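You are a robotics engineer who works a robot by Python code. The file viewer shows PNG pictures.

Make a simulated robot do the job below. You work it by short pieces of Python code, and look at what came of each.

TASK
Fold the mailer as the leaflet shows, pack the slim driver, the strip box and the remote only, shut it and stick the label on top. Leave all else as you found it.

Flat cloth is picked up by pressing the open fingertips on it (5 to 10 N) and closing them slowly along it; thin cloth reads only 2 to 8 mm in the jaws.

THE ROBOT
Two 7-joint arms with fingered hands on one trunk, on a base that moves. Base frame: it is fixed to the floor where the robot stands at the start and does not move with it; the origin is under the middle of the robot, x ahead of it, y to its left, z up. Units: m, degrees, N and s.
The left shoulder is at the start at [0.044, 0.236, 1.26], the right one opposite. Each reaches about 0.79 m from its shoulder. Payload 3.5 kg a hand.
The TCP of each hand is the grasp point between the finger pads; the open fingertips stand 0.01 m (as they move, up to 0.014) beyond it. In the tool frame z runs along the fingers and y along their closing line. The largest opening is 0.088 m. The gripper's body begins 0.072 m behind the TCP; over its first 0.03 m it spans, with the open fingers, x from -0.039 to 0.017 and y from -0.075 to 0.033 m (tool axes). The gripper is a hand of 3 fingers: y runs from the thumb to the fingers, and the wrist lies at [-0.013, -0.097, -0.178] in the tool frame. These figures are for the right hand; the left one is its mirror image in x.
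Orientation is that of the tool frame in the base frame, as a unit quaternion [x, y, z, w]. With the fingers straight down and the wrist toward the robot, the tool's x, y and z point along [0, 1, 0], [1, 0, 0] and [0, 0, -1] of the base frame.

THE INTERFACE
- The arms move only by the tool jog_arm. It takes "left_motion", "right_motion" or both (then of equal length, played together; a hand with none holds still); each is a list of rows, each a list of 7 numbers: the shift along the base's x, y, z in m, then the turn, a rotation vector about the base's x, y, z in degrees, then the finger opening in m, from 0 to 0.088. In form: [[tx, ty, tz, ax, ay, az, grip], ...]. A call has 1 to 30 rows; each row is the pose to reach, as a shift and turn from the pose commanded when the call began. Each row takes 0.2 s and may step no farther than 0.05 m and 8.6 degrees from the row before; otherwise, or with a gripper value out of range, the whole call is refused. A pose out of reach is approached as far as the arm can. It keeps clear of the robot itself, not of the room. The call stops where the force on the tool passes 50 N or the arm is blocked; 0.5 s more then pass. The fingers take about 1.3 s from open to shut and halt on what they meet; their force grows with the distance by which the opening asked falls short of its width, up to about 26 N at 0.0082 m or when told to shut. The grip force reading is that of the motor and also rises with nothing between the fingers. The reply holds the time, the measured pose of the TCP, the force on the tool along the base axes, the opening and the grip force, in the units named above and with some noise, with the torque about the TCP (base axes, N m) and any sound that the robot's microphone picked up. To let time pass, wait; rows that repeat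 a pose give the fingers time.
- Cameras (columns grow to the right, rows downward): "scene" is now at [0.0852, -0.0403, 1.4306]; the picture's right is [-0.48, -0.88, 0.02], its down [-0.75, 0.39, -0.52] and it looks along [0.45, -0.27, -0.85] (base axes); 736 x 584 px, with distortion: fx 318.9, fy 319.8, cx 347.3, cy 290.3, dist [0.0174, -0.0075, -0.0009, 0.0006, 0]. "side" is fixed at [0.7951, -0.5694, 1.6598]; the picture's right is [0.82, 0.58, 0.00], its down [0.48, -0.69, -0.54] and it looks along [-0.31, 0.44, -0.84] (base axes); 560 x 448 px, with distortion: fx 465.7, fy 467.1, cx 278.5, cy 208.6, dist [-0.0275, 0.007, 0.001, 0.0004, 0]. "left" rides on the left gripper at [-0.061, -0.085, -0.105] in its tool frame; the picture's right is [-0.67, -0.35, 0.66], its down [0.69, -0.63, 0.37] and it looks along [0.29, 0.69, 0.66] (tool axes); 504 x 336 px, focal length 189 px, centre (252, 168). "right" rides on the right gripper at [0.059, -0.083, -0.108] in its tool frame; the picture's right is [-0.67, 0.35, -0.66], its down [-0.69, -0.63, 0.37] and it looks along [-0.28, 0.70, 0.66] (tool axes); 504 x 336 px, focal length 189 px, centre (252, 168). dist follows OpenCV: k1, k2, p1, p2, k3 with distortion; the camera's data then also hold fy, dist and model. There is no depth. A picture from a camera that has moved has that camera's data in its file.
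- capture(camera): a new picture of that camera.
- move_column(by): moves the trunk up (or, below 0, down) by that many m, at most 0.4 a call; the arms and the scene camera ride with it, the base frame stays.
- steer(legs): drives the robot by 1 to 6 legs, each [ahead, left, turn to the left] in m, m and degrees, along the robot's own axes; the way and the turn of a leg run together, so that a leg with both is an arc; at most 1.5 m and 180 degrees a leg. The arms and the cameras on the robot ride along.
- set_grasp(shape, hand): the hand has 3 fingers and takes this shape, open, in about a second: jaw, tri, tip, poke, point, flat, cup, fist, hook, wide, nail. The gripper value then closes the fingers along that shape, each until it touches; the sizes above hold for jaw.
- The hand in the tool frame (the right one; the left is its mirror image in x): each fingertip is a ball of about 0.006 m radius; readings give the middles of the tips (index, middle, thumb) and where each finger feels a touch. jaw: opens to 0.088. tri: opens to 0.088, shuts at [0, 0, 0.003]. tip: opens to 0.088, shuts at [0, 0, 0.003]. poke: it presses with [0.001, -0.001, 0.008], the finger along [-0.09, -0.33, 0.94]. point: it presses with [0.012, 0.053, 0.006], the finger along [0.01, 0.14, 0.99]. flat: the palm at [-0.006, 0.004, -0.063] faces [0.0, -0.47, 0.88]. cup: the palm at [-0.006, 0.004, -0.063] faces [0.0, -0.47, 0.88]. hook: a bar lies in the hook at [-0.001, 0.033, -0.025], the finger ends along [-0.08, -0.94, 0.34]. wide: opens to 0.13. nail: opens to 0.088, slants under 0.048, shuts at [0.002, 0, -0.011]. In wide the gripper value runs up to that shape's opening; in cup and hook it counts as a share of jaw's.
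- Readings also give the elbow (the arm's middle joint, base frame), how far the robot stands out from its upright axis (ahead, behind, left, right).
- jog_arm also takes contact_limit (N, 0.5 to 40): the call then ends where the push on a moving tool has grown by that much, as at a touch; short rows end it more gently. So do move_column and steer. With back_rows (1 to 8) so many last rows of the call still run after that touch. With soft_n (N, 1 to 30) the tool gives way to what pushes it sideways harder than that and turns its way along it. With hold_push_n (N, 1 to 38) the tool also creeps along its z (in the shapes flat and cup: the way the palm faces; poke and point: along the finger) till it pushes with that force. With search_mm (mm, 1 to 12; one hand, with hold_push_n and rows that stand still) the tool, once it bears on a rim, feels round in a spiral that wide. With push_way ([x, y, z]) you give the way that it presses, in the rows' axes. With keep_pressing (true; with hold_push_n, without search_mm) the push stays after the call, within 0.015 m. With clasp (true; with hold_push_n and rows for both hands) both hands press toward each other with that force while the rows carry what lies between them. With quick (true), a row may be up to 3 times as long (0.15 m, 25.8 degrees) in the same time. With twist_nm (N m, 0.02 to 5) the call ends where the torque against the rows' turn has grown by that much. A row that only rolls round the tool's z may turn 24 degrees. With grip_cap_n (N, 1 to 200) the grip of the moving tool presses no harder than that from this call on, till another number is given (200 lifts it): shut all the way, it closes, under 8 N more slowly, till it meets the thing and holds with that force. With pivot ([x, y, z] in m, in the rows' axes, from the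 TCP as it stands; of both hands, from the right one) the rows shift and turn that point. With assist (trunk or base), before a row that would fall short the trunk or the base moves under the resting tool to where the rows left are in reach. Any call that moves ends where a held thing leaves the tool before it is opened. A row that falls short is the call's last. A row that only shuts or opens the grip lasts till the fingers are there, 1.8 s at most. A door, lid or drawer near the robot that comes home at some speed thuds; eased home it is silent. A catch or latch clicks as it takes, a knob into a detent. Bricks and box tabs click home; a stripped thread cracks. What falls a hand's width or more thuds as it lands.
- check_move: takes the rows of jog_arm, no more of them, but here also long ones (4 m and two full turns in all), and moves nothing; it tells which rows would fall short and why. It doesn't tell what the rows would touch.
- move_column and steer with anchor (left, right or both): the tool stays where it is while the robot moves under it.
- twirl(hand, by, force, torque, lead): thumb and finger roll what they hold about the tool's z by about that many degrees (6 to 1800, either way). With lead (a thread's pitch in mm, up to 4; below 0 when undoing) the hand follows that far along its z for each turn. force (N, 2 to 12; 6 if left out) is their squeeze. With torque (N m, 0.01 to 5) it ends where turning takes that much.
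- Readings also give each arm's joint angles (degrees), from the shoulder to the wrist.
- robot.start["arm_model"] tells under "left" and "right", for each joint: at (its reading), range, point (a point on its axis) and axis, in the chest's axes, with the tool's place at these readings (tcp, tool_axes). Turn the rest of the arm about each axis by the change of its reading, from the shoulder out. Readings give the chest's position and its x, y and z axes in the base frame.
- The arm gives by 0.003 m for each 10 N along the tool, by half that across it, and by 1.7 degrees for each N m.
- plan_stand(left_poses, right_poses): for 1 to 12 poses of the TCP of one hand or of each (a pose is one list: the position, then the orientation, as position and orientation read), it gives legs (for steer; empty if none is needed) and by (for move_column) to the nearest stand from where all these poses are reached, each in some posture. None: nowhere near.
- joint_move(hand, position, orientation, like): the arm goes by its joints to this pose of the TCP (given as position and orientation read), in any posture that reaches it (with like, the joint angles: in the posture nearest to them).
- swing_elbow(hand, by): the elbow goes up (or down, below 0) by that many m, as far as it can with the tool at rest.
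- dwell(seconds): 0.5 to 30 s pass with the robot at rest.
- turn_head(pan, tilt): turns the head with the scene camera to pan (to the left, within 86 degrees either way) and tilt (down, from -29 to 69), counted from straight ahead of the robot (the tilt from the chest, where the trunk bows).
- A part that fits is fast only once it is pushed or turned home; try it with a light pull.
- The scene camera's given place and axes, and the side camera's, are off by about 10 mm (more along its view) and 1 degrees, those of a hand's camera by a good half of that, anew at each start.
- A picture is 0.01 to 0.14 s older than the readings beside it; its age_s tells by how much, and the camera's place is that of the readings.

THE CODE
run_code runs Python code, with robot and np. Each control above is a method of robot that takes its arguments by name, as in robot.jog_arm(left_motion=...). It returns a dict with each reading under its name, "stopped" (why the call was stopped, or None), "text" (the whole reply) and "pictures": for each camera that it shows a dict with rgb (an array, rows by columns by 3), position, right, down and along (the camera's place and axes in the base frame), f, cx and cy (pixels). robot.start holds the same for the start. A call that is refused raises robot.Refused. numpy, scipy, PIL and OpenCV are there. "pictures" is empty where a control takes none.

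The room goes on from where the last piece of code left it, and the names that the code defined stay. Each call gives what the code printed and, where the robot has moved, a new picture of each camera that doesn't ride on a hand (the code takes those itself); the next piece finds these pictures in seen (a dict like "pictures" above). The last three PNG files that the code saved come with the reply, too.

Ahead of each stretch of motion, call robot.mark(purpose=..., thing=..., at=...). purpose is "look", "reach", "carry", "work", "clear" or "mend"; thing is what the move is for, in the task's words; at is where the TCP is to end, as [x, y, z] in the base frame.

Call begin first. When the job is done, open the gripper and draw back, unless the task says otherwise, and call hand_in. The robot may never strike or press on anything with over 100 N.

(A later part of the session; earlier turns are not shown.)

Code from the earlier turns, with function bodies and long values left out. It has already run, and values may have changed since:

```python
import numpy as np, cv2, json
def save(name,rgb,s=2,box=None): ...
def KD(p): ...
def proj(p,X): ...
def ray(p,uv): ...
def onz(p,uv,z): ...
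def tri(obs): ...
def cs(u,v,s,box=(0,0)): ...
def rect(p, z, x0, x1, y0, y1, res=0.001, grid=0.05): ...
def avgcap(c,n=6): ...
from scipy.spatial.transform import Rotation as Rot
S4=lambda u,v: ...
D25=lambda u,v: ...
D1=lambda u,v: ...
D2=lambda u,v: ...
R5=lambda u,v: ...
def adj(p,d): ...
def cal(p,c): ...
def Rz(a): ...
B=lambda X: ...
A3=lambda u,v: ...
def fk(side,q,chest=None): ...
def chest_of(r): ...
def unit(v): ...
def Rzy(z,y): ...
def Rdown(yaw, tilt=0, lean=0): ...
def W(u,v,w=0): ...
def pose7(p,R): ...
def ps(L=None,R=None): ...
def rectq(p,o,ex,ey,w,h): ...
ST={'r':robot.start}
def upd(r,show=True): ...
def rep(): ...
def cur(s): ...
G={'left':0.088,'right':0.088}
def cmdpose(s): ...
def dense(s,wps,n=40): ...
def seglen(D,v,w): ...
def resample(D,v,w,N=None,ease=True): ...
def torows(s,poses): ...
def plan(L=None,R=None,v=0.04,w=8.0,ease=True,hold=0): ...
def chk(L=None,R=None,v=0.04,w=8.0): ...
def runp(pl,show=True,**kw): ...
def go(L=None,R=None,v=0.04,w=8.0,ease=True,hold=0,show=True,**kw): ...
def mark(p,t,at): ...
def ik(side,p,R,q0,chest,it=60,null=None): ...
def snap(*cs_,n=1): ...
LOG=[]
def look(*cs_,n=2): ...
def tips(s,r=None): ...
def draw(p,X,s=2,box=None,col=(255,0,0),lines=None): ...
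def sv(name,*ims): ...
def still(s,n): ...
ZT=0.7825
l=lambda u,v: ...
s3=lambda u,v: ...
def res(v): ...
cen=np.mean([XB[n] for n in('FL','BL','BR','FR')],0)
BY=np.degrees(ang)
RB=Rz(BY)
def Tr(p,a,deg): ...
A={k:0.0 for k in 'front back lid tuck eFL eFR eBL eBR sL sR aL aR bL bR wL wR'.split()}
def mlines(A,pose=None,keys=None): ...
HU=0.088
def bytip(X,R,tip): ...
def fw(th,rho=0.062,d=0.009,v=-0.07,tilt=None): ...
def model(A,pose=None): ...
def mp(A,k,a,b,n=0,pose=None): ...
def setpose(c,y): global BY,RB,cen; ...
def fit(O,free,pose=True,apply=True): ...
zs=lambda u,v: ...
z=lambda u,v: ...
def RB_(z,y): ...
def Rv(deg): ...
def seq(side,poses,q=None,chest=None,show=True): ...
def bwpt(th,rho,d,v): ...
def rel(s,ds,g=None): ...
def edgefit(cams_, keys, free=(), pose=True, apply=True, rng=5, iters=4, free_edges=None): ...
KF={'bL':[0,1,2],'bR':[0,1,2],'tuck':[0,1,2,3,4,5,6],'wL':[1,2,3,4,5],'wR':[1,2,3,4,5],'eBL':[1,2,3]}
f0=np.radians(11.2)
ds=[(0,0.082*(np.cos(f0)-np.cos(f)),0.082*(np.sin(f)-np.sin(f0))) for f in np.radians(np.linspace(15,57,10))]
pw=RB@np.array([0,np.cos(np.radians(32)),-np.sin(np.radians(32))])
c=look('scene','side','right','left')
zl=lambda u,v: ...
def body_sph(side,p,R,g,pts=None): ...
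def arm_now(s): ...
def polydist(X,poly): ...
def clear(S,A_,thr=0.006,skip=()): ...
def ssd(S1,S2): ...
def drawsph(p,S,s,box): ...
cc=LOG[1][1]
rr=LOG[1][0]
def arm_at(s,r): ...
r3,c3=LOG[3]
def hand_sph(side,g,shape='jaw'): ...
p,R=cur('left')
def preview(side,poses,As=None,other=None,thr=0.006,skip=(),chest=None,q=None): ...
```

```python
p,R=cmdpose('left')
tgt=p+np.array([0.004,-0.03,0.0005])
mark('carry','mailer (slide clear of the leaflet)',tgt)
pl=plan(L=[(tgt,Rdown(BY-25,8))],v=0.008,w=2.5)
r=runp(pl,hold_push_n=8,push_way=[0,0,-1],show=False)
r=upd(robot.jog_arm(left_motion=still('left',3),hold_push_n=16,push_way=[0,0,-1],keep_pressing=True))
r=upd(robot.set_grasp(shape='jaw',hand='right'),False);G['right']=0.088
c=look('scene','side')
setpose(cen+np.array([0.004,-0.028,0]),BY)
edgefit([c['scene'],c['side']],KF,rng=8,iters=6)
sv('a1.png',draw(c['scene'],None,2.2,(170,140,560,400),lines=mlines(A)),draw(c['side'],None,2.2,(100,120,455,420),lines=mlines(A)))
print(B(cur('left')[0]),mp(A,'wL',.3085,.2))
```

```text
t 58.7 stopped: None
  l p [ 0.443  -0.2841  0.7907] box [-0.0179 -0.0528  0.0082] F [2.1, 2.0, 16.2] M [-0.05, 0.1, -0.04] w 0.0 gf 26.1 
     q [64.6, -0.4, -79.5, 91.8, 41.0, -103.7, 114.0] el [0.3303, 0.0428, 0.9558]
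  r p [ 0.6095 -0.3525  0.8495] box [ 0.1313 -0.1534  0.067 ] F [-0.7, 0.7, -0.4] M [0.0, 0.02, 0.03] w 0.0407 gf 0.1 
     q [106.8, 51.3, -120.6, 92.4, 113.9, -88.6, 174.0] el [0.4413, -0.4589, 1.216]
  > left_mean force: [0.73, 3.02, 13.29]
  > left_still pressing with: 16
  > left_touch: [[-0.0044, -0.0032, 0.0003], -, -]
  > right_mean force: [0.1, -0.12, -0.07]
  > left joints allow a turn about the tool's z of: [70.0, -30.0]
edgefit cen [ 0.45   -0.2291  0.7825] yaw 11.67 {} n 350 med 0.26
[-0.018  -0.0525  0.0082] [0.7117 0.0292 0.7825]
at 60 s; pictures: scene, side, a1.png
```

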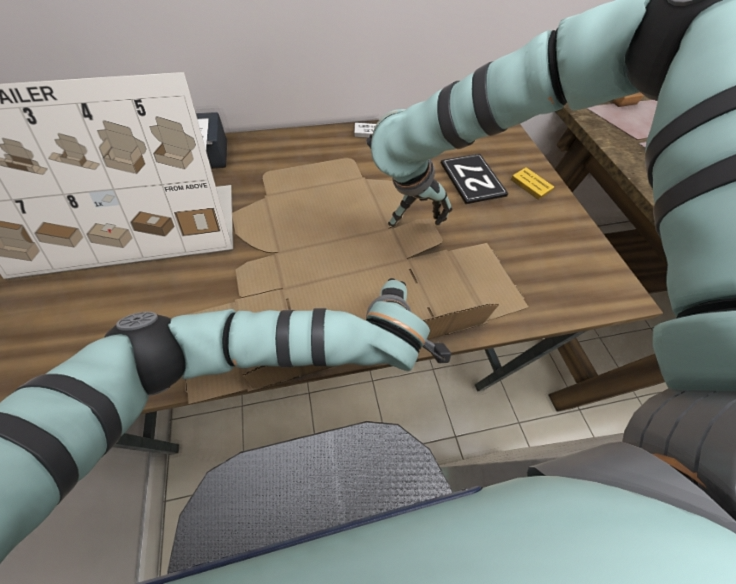

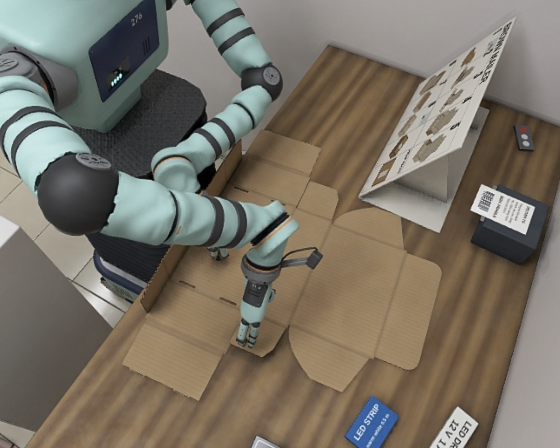

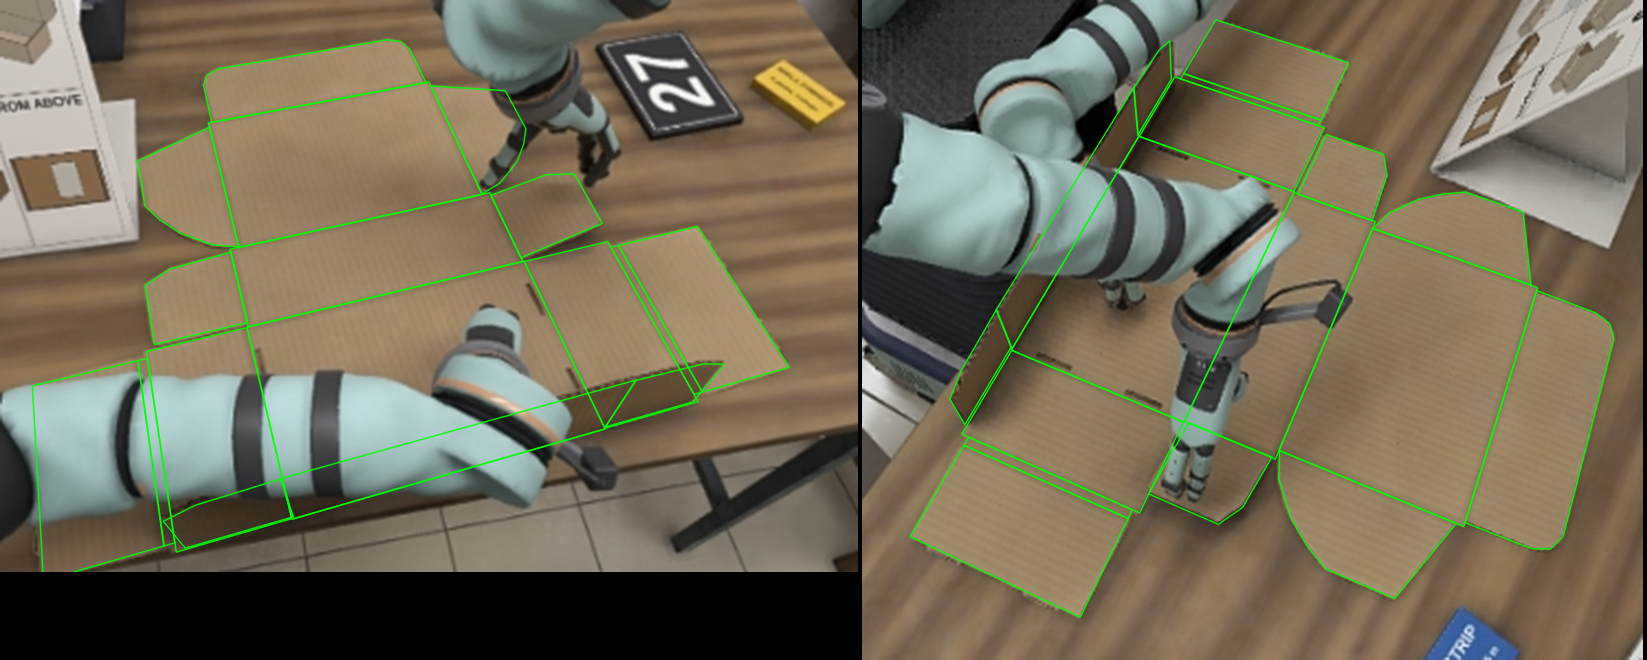

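```python
def FT(g): f=g/0.088; return np.array([0.005,0.006+0.043*f,0.003-0.001*f])
def TT(g): f=g/0.088; return np.array([0.0,-0.007-0.043*f,0.003-0.002*f])
Re=Rdown(BY-90,-58)
E1=[(W(0.14,-0.205,0.062),Rdown(BY-90,-32),0.055),(bytip(W(0.152,-0.24,0.014),Re,FT(0.03)),Re,0.03),(bytip(W(0.152,-0.215,0.0075),Re,FT(0.03)),Re,0.03),(bytip(W(0.152,-0.18,0.0075),Re,FT(0.03)),Re,0.03)]
q=preview('right',E1,other=arm_now('left'))
def Ru(deg): return Rot.from_rotvec(RB@np.array([1,0,0])*np.radians(deg)).as_matrix()
def bw(th):
    tl=np.interp(th,[8,20,35,60,135],[-72,-88,-100,-105,-105]); roll=np.interp(th,[8,35,60,90,135],[5,25,45,65,80]); el=np.interp(th,[8,60,135],[0,0,-12])
    v=np.interp(th,[8,20,35,50],[-0.155,-0.137,-0.127,-0.124]); d=np.interp(th,[8,20,35],[0.001,0.007,0.008])
    R=Ru(el)@Rv(roll)@Rdown(BY-90,tl); g=0.08
    return (bytip(bwpt(th,0.07,d,v),R,FT(g)),R,g)
ths=[8,20,35,50,70,90,110,120,130]
q=preview('right',[bw(t) for t in ths],[dict(back=t,eBR=22) for t in ths],other=arm_now('left'),q=q)
chk(R=E1+[bw(t) for t in ths])
```

```text
0 [  89   69 -100   84  118  -77  140]  elz 1.17 {} ('thT', 'idx', 165)
1 [ 60  64 -60  60 133 -88 114]  elz 1.07 {} ('upper', 'wrist', 169)
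2 [ 55  61 -51  64 126 -91 120]  elz 1.05 {'table:idxT': 3, 'table:idx': 3, 'table:midT': 3, 'table:mid': 3} ('upper', 'wrist', 165)
3 [ 54  59 -50  70 122 -90 126]  elz 1.04 {'eBR:idxT': 2, 'eBR:idx': 6, 'eBR:midT': 2, 'eBR:mid': 6, 'table:idxT': 3, 'table:idx': 3, 'table:midT': 3, 'table:mid': 3} ('thT', 'idx', 160)
0 [ 46  56 -35  71 127 -91 121]  elz 1.01 {'eBR:idxT': 4, 'eBR:idx': -3, 'eBR:midT': 3, 'eBR:mid': -4, 'table:idxT': 5, 'table:idx': 3, 'table:midT': 4, 'table:mid': 2} ('thT', 'idx', 144)
1 [  36   44  -12   67  129 -100  110]  elz 0.95 {'back:idxT': 3, 'back:midT': 2, 'eBR:idxT': 3, 'eBR:midT': 2, 'eBR:mid': 5, 'eBR:palm': -3, 'table:idx': 5, 'table:mid': 2} ('thT', 'idx', 136)
2 [  33   34    5   63  132 -112  101]  elz 0.92 {'back:idxT': 2, 'back:midT': 0, 'eBR:idxT': 3, 'eBR:midT': 1, 'eBR:palm': 2} ('upper', 'cam', 108)
3 [  29   30   13   68  133 -114   92]  elz 0.90 {'back:idxT': 2, 'back:midT': -1, 'back:mid': 6, 'eBR:idxT': 4, 'eBR:midT': 2, 'eBR:mid': 6, 'eBR:th': 4, 'eBR:palm': 3} ('upper', 'cam', 101)
4 [  24   27   18   74  134 -115   80]  elz 0.88 {'back:idxT': 2, 'back:midT': -2, 'back:mid': 5, 'eBR:idxT': 4, 'eBR:midT': 1, 'eBR:mid': 5, 'eBR:palm': 4} ('thT', 'idx', 91)
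5 [  19   25   20   82  134 -112   68]  elz 0.87 {'back:idxT': 2, 'back:midT': -4, 'back:mid': 4, 'eBR:idxT': 4, 'eBR:midT': 0, 'eBR:mid': 4, 'eBR:palm': 4} ('thT', 'idx', 77)
6 [  14   26   20   87  134 -110   60]  elz 0.87 {'back:idxT': 2, 'back:midT': -5, 'back:mid': 2, 'eBR:idxT': 4, 'eBR:midT': -1, 'eBR:mid': 1, 'eBR:palm': 6} ('thT', 'palm', 74)
7 [  11   26   20   89  134 -109   56]  elz 0.87 {'back:idxT': 2, 'back:midT': -4, 'back:mid': 1, 'eBR:idxT': 4, 'eBR:midT': -1, 'eBR:mid': 0} ('midT', 'idx', 70)
8 [   9   26   20   91  134 -108   51]  elz 0.86 {'back:idxT': 2, 'back:midT': -3, 'back:mid': 1, 'eBR:idxT': 4, 'eBR:midT': -1, 'eBR:mid': -1} ('idxT', 'idx', 64)
check 24 rows: every row is in reach
right fingertips at the last pose, as now bent (base frame): [[0.527, -0.339, 0.84], [0.523, -0.341, 0.825], [0.439, -0.381, 0.859]]
at 60 s; pictures: scene, side
```

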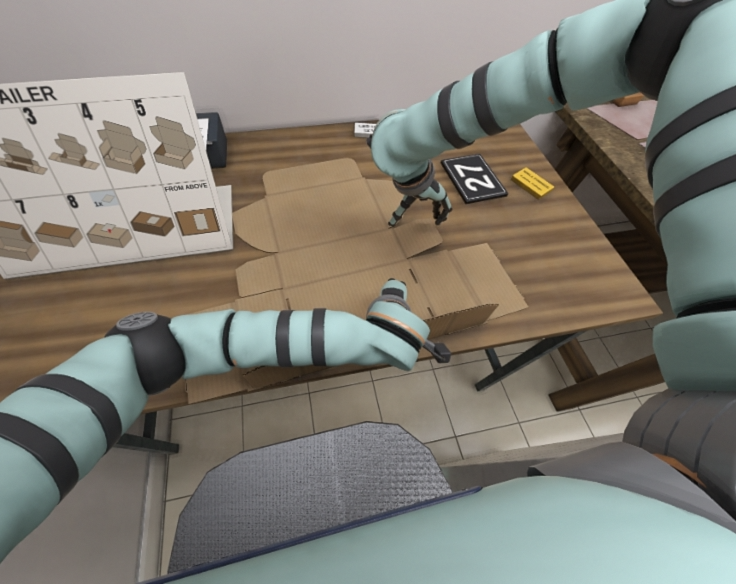

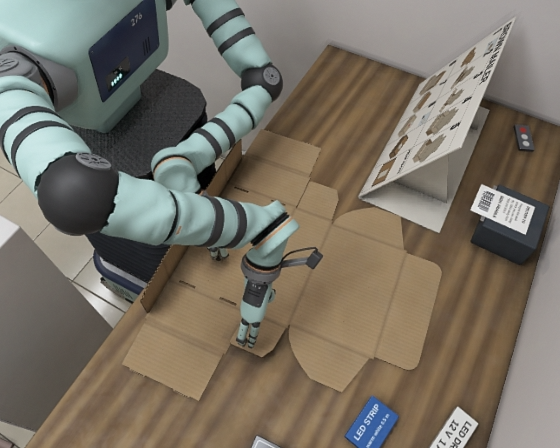

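```python
mark('reach','mailer back ear',E1[-1][0])
go(R=E1[:2],v=0.03,show=False)
go(R=E1[2:],v=0.012,contact_limit=4)
print(B(tips('right')))
c=look('scene','right','left')
sv('a1.png',draw(c['right'],tips('right'),2,lines=mlines(A,keys=['eBR','sR','back'])),draw(c['scene'],tips('right'),5,(380,170,530,290),lines=mlines(A)))
```

```text
t 64.0 stopped: stopped in row 4 (right hand): the force on the tool changed by as much as was asked; the commanded pose now lies on the row's line, as far along as the tool got
  l p [ 0.4429 -0.2853  0.7893] box [-0.0183 -0.0536  0.0068] F [2.0, 3.0, 15.3] M [-0.08, 0.11, -0.02] w 0.0 gf 26.0 
     q [64.6, -0.4, -79.5, 91.6, 40.9, -103.4, 113.9] el [0.3243, 0.0429, 0.9592]
  r p [ 0.6346 -0.3955  0.8103] box [ 0.1471 -0.2003  0.0278] F [-0.4, 1.3, 3.6] M [-0.07, 0.03, -0.03] w 0.0275 gf 0.1 
     q [76.0, 66.0, -92.5, 66.4, 145.4, -70.5, 107.5] el [0.3932, -0.5643, 1.1229]
  > left_still pressing with: 16
  > left_touch: [[-0.0044, -0.0042, 0.0014], -, -]
  > right_touch: [-, [-0.0084, 0.036, -0.0018], -]
  > right joints allow a turn about the tool's z of: [40.0, -130.0]
  > stopped in row 4 (right hand): the force on the tool changed by as much as was asked; the commanded pose now lies on the row's line, as far along as the tool got
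[[ 0.1517 -0.2081  0.0083]
 [ 0.1382 -0.2083  0.0103]
 [ 0.147  -0.186   0.045 ]]
at 64 s; pictures: scene, side, a1.png
```

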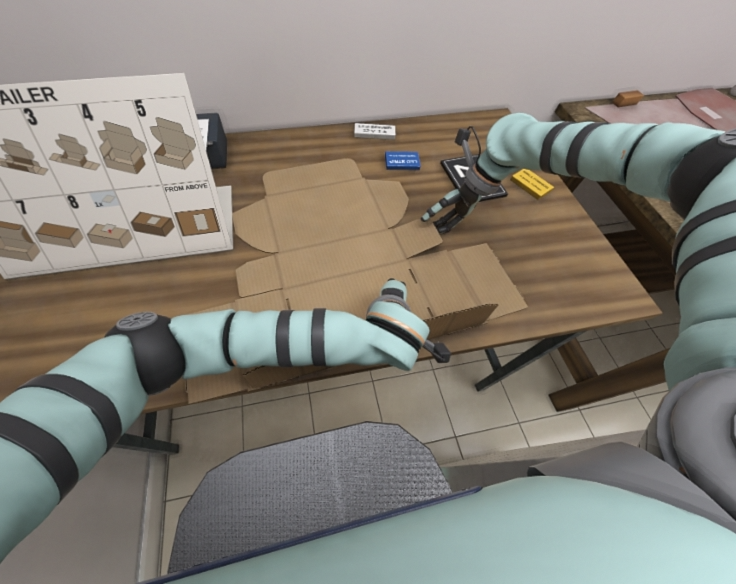

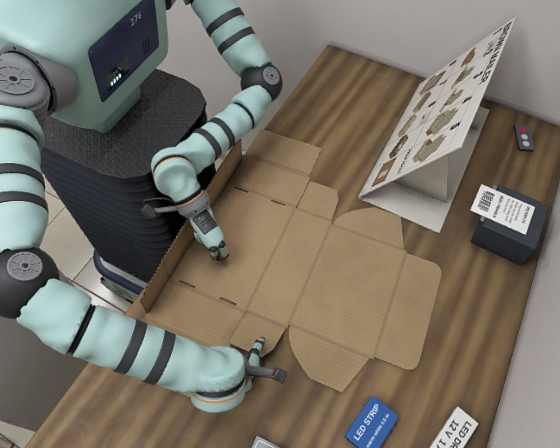

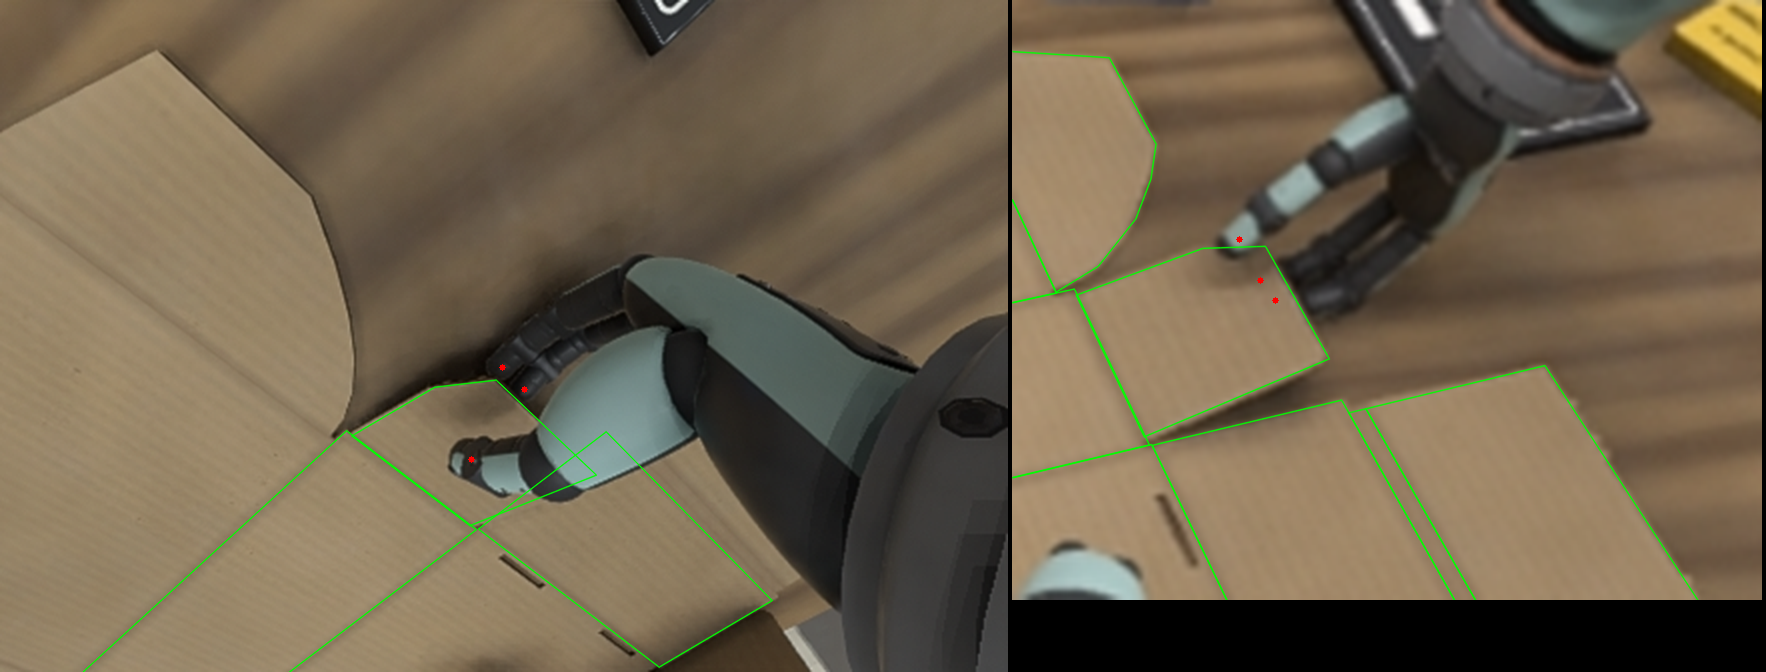

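```python
G['right']=0.03
go(R=[(W(0.147,-0.194,0.0305),Re),(W(0.147,-0.172,0.03),Re)],v=0.01,show=False)
go(R=[(W(0.147,-0.176,0.025),Re,0.012),(W(0.147,-0.178,0.021),Re,0.0)],v=0.01,hold=2)
mark('carry','mailer (slide clear of the leaflet)',W(0.14,-0.195,0.021))
go(R=[(W(0.139,-0.194,0.021),Rz(-3)@Re,0.0)],v=0.004,hold=1)
c=look('scene','side','right')
setpose(cen+np.array([0.003,-0.003,0]),BY-4)
KF2={'bL':[0,1,2],'tuck':[0,1,2,3,4,5,6],'wL':[1,2,3,4,5],'wR':[1,2,3,4,5],'eBL':[1,2,3],'bR':[1,2]}
edgefit([c['scene'],c['side']],KF2,rng=8,iters=6)
sv('a1.png',draw(c['scene'],None,2.2,(170,140,560,400),lines=mlines(A)),draw(c['right'],tips('right'),1.7,lines=mlines(A,keys=['eBR','sR','back'])))
print(B(cur('left')[0]),B(tips('right')),mp(A,'wL',.3085,.2))
```

```text
t 67.0 stopped: None
  l p [ 0.4431 -0.2854  0.7892] box [-0.0182 -0.0538  0.0067] F [1.2, 3.0, 16.5] M [-0.11, 0.15, -0.01] w 0.0 gf 25.7 
     q [64.5, -0.2, -79.6, 91.9, 40.7, -103.2, 114.1] el [0.3297, 0.0432, 0.9583]
  r p [ 0.6307 -0.3752  0.8023] box [ 0.1474 -0.1797  0.0198] F [1.2, -1.3, 1.5] M [-0.05, 0.04, -0.02] w 0.0076 gf 26.2 
     q [76.0, 64.8, -92.5, 68.6, 143.3, -68.0, 109.8] el [0.3948, -0.5556, 1.1175]
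  > left_mean force: [1.41, 1.82, 16.17]
  > left_still pressing with: 16
  > left_touch: [[-0.0057, -0.005, 0.0008], -, -]
  > right_mean force: [0.01, 0.13, 1.48]
  > right_touch: [[0.0048, 0.0049, 0.0021], [-0.0093, 0.0057, 0.0018], [0.0014, 0.0017, -0.0001]]
  > right joints allow a turn about the tool's z of: [40.0, -130.0]
t 68.7 stopped: None
  l p [ 0.4424 -0.2853  0.7897] box [-0.0188 -0.0535  0.0072] F [-1.6, -2.0, 15.8] M [-0.11, 0.1, 0.01] w 0.0 gf 25.7 
     q [64.4, -0.4, -79.6, 91.8, 40.7, -103.2, 114.1] el [0.326, 0.0427, 0.958]
  r p [ 0.6257 -0.3881  0.8031] box [ 0.1399 -0.1913  0.0206] F [1.6, 3.8, -0.1] M [0.01, 0.03, 0.0] w 0.0073 gf 26.2 
     q [75.0, 67.7, -92.4, 71.7, 142.3, -65.5, 110.4] el [0.3915, -0.5705, 1.1216]
  > left_still pressing with: 16
  > left_touch: [[-0.0055, -0.0043, 0.0012], -, -]
  > right_touch: [[0.0048, 0.004, 0.0021], [-0.0078, 0.0046, 0.0013], [0.0014, 0.0022, -0.0003]]
  > right joints allow a turn about the tool's z of: [40.0, -140.0]
edgefit cen [ 0.4516 -0.2321  0.7825] yaw 9.05 {} n 336 med 0.26
[-0.0174 -0.0511  0.0072] [[ 0.1522 -0.1828  0.0131]
 [ 0.1397 -0.1845  0.0113]
 [ 0.1488 -0.1809  0.0225]] [0.7248 0.0139 0.7825]
at 69 s; pictures: scene, side, a1.png
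```

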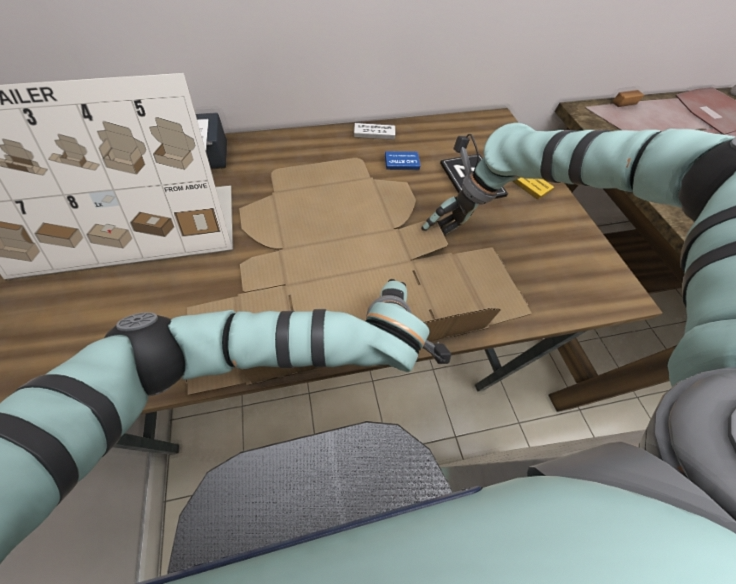

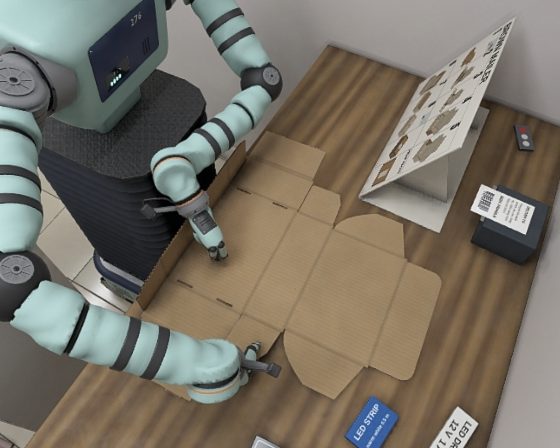

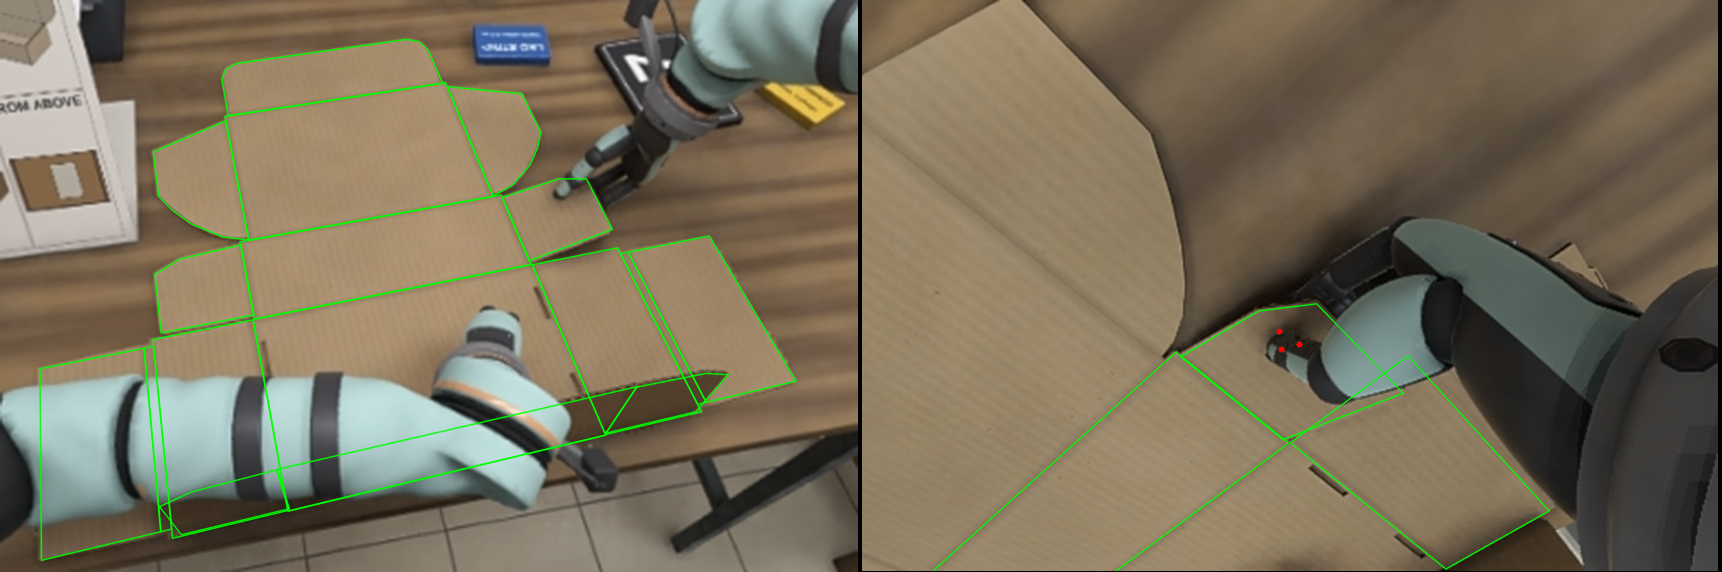

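```python
def MT(g): return FT(g)+np.array([-0.014,0,0.0005])
def bw(th):
    tl=np.interp(th,[8,20,35,60,135],[-72,-82,-96,-105,-105]); roll=np.interp(th,[8,35,60,90,135],[5,25,45,65,80]); el=np.interp(th,[8,60,135],[0,0,-12])
    v=np.interp(th,[8,20,35,50],[-0.155,-0.138,-0.127,-0.123]); d=np.interp(th,[8,20,35],[-0.004,0.003,0.008])
    R=Ru(el)@Rv(roll)@Rdown(BY-90,tl); g=0.08
    return (bytip(bwpt(th,np.interp(th,[20,90],[0.057,0.063]),d,v),R,MT(g)),R,g)
Ra=Rdown(BY-90,-62);Rb=Rdown(BY-90,-71)
E2=[(bytip(W(0.153,-0.175,0.019),Ra,FT(0.03)),Ra,0.03),(bytip(W(0.155,-0.157,0.021),Rb,FT(0.065)),Rb,0.065)]+[bw(t) for t in(20,28,35,48,60)]
mark('work','mailer back wall',bw(128)[0])
go(R=E2,v=0.012,w=5,hold=2)
print(B(tips('right')))
c=look('scene','side','right')
A['back']=60
sv('a1.png',draw(c['side'],None,2,(100,80,455,420),lines=mlines(A)),draw(c['right'],tips('right'),1.9,lines=mlines(A,keys=['eBR','sR','back','wR'])))
```

```text
t 72.9 stopped: None
  l p [ 0.4425 -0.2853  0.7897] box [-0.0173 -0.0511  0.0072] F [-0.6, -2.1, 15.0] M [-0.07, 0.11, -0.01] w 0.0 gf 26.0 
     q [64.5, -0.3, -79.6, 91.8, 40.7, -103.1, 114.1] el [0.329, 0.0468, 0.9565]
  r p [ 0.5733 -0.3543  0.8681] box [ 0.101  -0.1398  0.0856] F [0.9, -1.2, 0.1] M [-0.03, 0.01, 0.0] w 0.0812 gf 0.1 
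     q [24.6, 48.4, -12.3, 72.0, 151.1, -85.9, 66.4] el [0.2786, -0.5738, 0.944]
  > left_mean force: [-0.38, -1.58, 15.86]
  > left_still pressing with: 16
  > left_touch: [[-0.0041, -0.004, 0.0012], -, -]
  > right_mean force: [0.52, -1.1, 0.67]
  > right_touch: [-, [-0.0131, 0.0476, 0.01], -]
  > right joints allow a turn about the tool's z of: [50.0, -80.0]
[[ 0.1343 -0.1243  0.059 ]
 [ 0.1255 -0.1251  0.0477]
 [ 0.0686 -0.1505  0.1184]]
at 73 s; pictures: scene, side, a1.png
```

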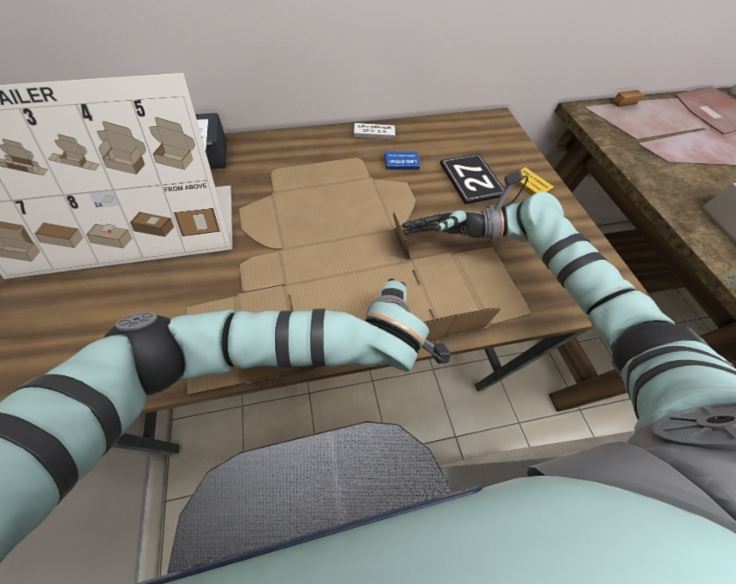

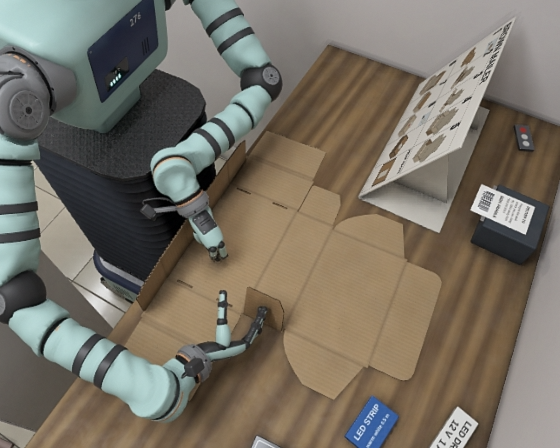

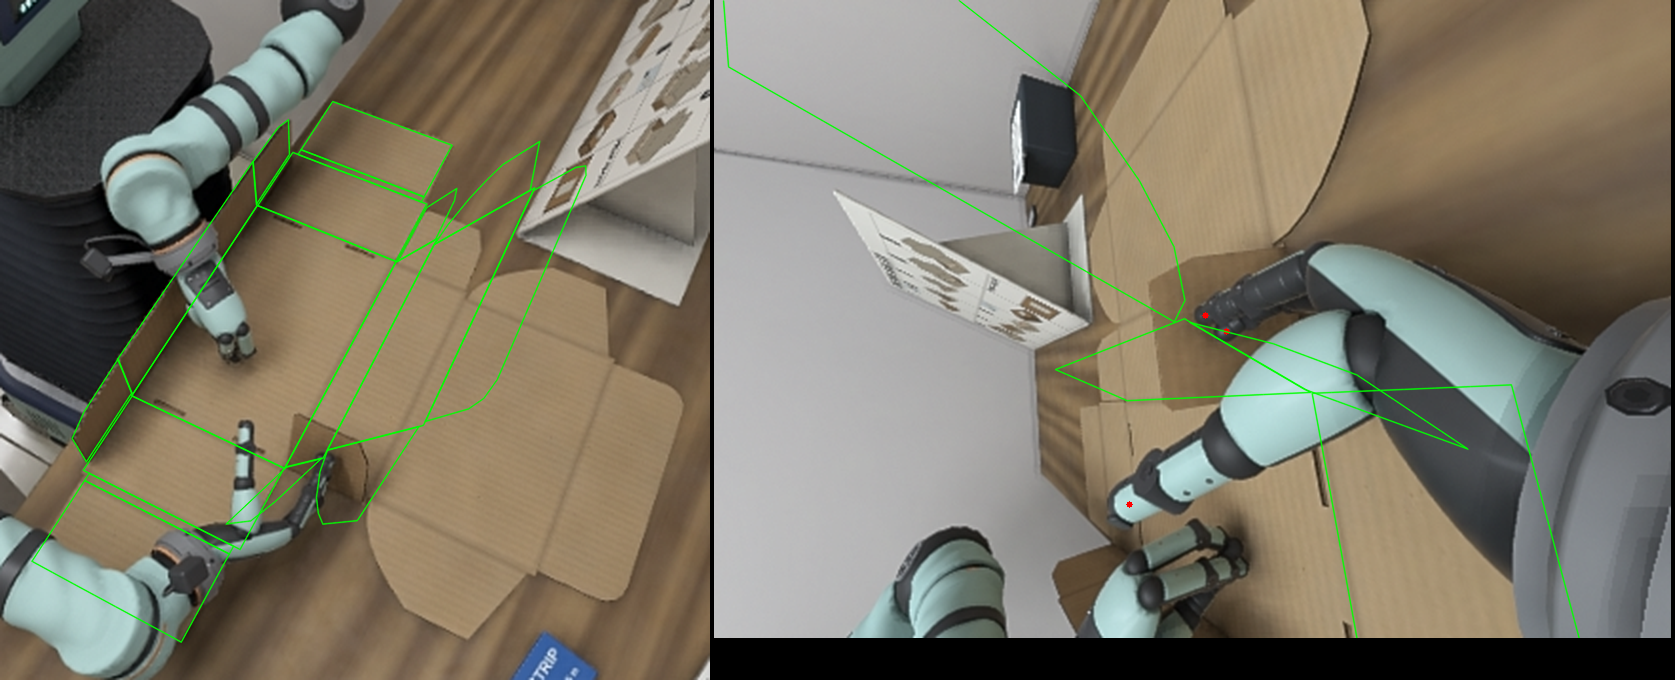

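```python
A['back']=0;A['eBR']=108
c=look('scene','side','right','left',n=3)
edgefit([c['scene'],c['side']],KF2,rng=4,iters=3)
def handrect(p,r,side,res=0.0003,x=0.0):
    pp=np.array(r[side+'_position']);R=Rot.from_quat(r[side+'_orientation']).as_matrix()
    o=pp+R@np.array([x,-0.11,-0.15]); im=np.ascontiguousarray(rectq(p,o,R@np.array([0,0.19,0]),R@np.array([0,0,0.175]),int(0.19/res),int(0.175/res)))
    for y in np.arange(-0.1,0.08,0.02):
        cv2.putText(im,'%d'%round(y*1000),(int((y+0.11)/res)-12,14),0,0.45,(255,255,0),1)
        for z_ in np.arange(-0.14,0.025,0.02): cv2.drawMarker(im,(int((y+0.11)/res),int((z_+0.15)/res)),(255,0,0),cv2.MARKER_CROSS,6,1)
    for z_ in np.arange(-0.14,0.025,0.02): cv2.putText(im,'%d'%round(z_*1000),(0,int((z_+0.15)/res)+4),0,0.45,(255,255,0),1)
    return im
print([(i,l_[0]['right_width'],list(l_[1])) for i,l_ in enumerate(LOG)][-6:])
sv('a1.png',handrect(c['side'],ST['r'],'right'),handrect(cal(LOG[-4][1]['scene'],'scene'),LOG[-4][0],'right'),handrect(cal(LOG[-3][1]['scene'],'scene'),LOG[-3][0],'right'))
```

```text
edgefit cen [ 0.4514 -0.2319  0.7825] yaw 8.98 {} n 330 med 0.25
[(14, 0.0398, ['scene', 'side', 'right', 'left']), (15, 0.0811, ['scene', 'side']), (16, 0.0275, ['scene', 'right', 'left']), (17, 0.0073, ['scene', 'side', 'right']), (18, 0.0812, ['scene', 'side', 'right']), (19, 0.0812, ['scene', 'side', 'right', 'left'])]
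at 73 s; pictures: a1.png
```

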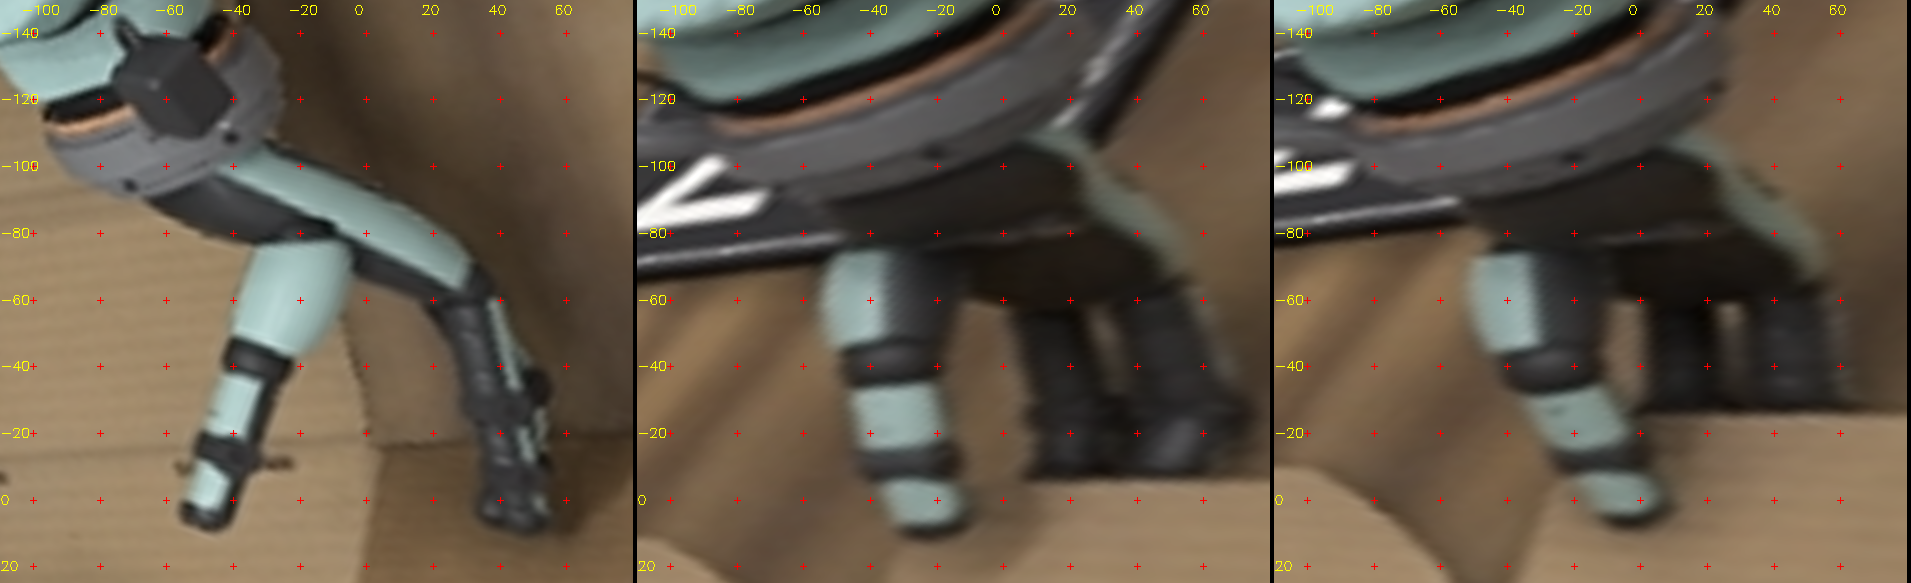

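```python
def hand_sph(side,g,shape='jaw'):
    f=np.clip(g/0.088,0,1); L=lambda a,b:np.array(a)*(1-f)+np.array(b)*f; S=[]
    def cap(n,a,b,r0,r1,k=3):
        for t in np.linspace(0,1,k): S.append((n,np.array(a)*(1-t)+np.array(b)*t,r0*(1-t)+r1*t))
    for n,x,xk,ex in(('idx',0.005,-0.002,0),('mid',-0.009,-0.02,0.003)):
        tip=np.r_[x,L([.006,.003],[.049,.002])];dip=np.r_[x,L([.014+ex,-.008],[.047+ex,-.012])];pip=np.r_[(x+xk)/2,L([.022+ex,-.025],[.042+ex,-.029])];mcp=np.array([xk,.029,-.063])
        S.append((n+'T',tip,.006)); cap(n,dip,pip,.0075,.008); cap(n,pip,mcp,.008,.009,5)
    tip=np.r_[0,L([-.007,.003],[-.05,.001])];ip=np.r_[0,L([-.014,-.012],[-.045,-.015])];mcp=np.r_[0.002,L([-.023,-.038],[-.033,-.042])];cmc=np.r_[0.002,L([-.022,-.068],[-.02,-.07])]
    S.append(('thT',tip,.006)); cap('th',ip,mcp,.008,.01,4); cap('thB',mcp+[0,0,-0.008],cmc,.012,.016,4)
    cap('palm',[-.003,.02,-.07],[0,-.045,-.098],.011,.016,6); cap('palm',[-.022,.02,-.07],[-.024,-.045,-.098],.011,.016,6)
    S+=[('ring',np.array([-.013,-.06,-.127]),.035),('wrist',np.array([-.013,-.097,-.178]),.048),('cam',np.array([.063,-.09,-.115]),.018),('cam',np.array([.035,-.08,-.122]),.012)]
    m=np.array([-1 if side=='left' else 1,1,1]); return [(n,p*m,r) for n,p,r in S]
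def earpose(th,ph,g,lag=0,el=0,pitch=0,rho=0.05,s=0.021):
    T=model({**A,'back':th,'eBR':ph})[0]['eBR']; Re_=T[:3,:3]
    X=(T@np.array([HU+rho,-0.1305-s,-0.008,1]))[:3]
    R=Rot.from_euler('y',lag,degrees=True).as_matrix()@Rot.from_euler('z',el,degrees=True).as_matrix()@Rot.from_euler('x',pitch,degrees=True).as_matrix()@Rzy([0,1,0],[0,0,-1])
    R=Re_@R
    return (bytip(X,R,MT(g)),R,g)
def settle(w,th,ph):
    S=body_sph('right',w[0],w[1],w[2]); X=np.array([s[1] for s in S]); r=np.array([s[2] for s in S])
    def E(v):
        M=model({**A,'back':v[0],'eBR':v[1]})[1]; pen=np.maximum(0,r+0.001-polydist(X,M['eBR']))
        return 0.26*v[0]-0.075*v[1]+2e6*np.sum(pen**2)+0.02*((v[0]-th)**2+(v[1]-ph)**2)*0.1
    from scipy.optimize import minimize
    o=minimize(E,[th,ph],method='Nelder-Mead',options=dict(xatol=0.2,fatol=0.01,initial_simplex=[[th,ph],[th+1,ph],[th,ph+1]])); return o.x.round(1)
tab=[(0,70,0.004,0,0,0),(15,65,0.004,0,0,2),(30,52,0.004,0,0,5),(50,28,0.008,3,2,9),(70,6,0.012,10,5,13),(90,-4,0.016,18,8,16),(110,-5,0.016,25,10,17),(129,-5,0.016,30,12,17)]
PS=[earpose(*t) for t in tab]
for t,w in zip(tab,PS): print(t,settle(w,t[0],t[1]),B(w[0]))
q=preview('right',PS,[dict(back=t[0],eBR=t[1]) for t in tab],other=arm_now('left'),thr=0.004)
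```

```text
(0, 70, 0.004, 0, 0, 0) [-66.2  84.8] [ 0.147  -0.1389  0.023 ]
(15, 65, 0.004, 0, 0, 2) [-19.6  79.1] [ 0.1392 -0.1411  0.0368]
(30, 52, 0.004, 0, 0, 5) [24.7 57.3] [ 0.1293 -0.1463  0.0465]
(50, 28, 0.008, 3, 2, 9) [47.1 30.7] [ 0.1166 -0.1527  0.0538]
(70, 6, 0.012, 10, 5, 13) [70.   2.9] [ 0.1054 -0.1564  0.0588]
(90, -4, 0.016, 18, 8, 16) [ 91.2 -10.2] [ 0.0892 -0.1572  0.0632]
(110, -5, 0.016, 25, 10, 17) [112.7 -14.5] [ 0.0693 -0.1568  0.0617]
(129, -5, 0.016, 30, 12, 17) [132.4 -16.1] [ 0.0508 -0.1564  0.0536]
0 [ 77  56 -83  86 104 -99 168]  elz 1.11 {'eBR:idxT': 2, 'eBR:midT': 2, 'eBR:thT': 3} ('palm', 'idx', 127)
1 [ 64  66 -69 102  85 -89 172]  elz 1.09 {'eBR:idxT': 2, 'eBR:midT': 2, 'eBR:thT': 3} ('palm', 'idx', 113)
2 [ 32  66 -35 110  70 -71 153]  elz 1.02 {'eBR:idxT': 2, 'eBR:midT': 2, 'eBR:thT': 3, 'eBR:thB': 3} ('palm', 'idx', 119)
3 [ 17  64 -23  98 107 -37  83]  elz 0.99 {'eBR:idxT': 3, 'eBR:midT': 2, 'eBR:thB': 1} ('thT', 'idx', 125)
4 [ 22  34   9  71 131 -94  59]  elz 0.90 {'eBR:midT': 2, 'eBR:thB': -2} ('thT', 'idx', 120)
5 [  29   29   18   61  137 -120   54]  elz 0.90 {'eBR:midT': 2, 'eBR:th': 1, 'eBR:thB': -4} ('upper', 'cam', 102)
6 [  25   27   21   67  137 -121   43]  elz 0.89 {'eBR:midT': 2, 'eBR:th': -3, 'eBR:thB': -4} ('thT', 'idx', 100)
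7 [  20   25   23   74  137 -118   29]  elz 0.88 {'eBR:midT': 2, 'eBR:th': -5, 'eBR:thB': -2} ('thT', 'idx', 92)
at 73 s; pictures: none, as the robot has not moved
```

```python
p,R=cur('right')
def earline(th,ph,s,g,rho=0.054):
    T=model({**A,'back':th,'eBR':ph})[0]['eBR']
    return ((T@np.array([HU+rho,-0.1305-s,-0.001,1]))[:3],T[:3,:3]@Rzy([0,1,0],[0,0,-1]),g)
pre=earline(0,68,0.098,0.04)
R1=Rv(25)@Rdown(BY-90,-75); R2=Rv(8)@Rdown(BY-90,-45)
WP=[(bytip(W(0.138,-0.172,0.06),R1,FT(0.075)),R1,0.075),(bytip(W(0.145,-0.195,0.078),R2,FT(0.055)),R2,0.055),pre]
q=preview('right',WP,[dict(eBR=70)]*3)
mark('mend','mailer back ear',pre[0])
go(R=WP,v=0.025,w=8)
c=look('scene','side','right','left')
A['eBR']=70
edgefit([c['right'],c['side'],c['scene']],{'eBR':[0,1,2,3]},free=['eBR'],pose=False,rng=8,iters=5)
sv('a1.png',draw(c['right'],tips('right'),2,lines=mlines(A,keys=['eBR','sR','back'])),draw(c['scene'],tips('right'),5,(350,150,500,280),lines=mlines(A)))
```

```text
0 [ 25  65 -19  93 121 -71 107]  elz 1.01 {} 
1 [ 59  74 -54  95 112 -86 146]  elz 1.11 {} 
2 [ 93  66 -97  91 114 -92 162]  elz 1.18 {} 
t 76.1 stopped: None
  l p [ 0.4425 -0.2853  0.7897] box [-0.0172 -0.0514  0.0072] F [0.5, -1.5, 16.1] M [-0.07, 0.11, -0.02] w 0.0 gf 25.5 
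     q [64.5, -0.4, -79.6, 91.8, 40.7, -103.2, 114.1] el [0.325, 0.0429, 0.9593]
  r p [ 0.6165 -0.3752  0.8742] box [ 0.1407 -0.1673  0.0917] F [0.7, 0.1, 0.8] M [-0.02, 0.0, 0.01] w 0.0399 gf 0.1 
     q [71.3, 63.4, -64.3, 92.2, 111.4, -115.6, 170.7] el [0.3968, -0.5565, 1.1055]
  > left_still pressing with: 16
  > left_touch: [[-0.0057, -0.0045, 0.0017], -, -]
  > right joints allow a turn about the tool's z of: [0.0, -210.0]
edgefit cen [ 0.4514 -0.2319  0.7825] yaw 8.98 {'eBR': 76.2} n 68 med 0.49
at 76 s; pictures: scene, side, a1.png
```

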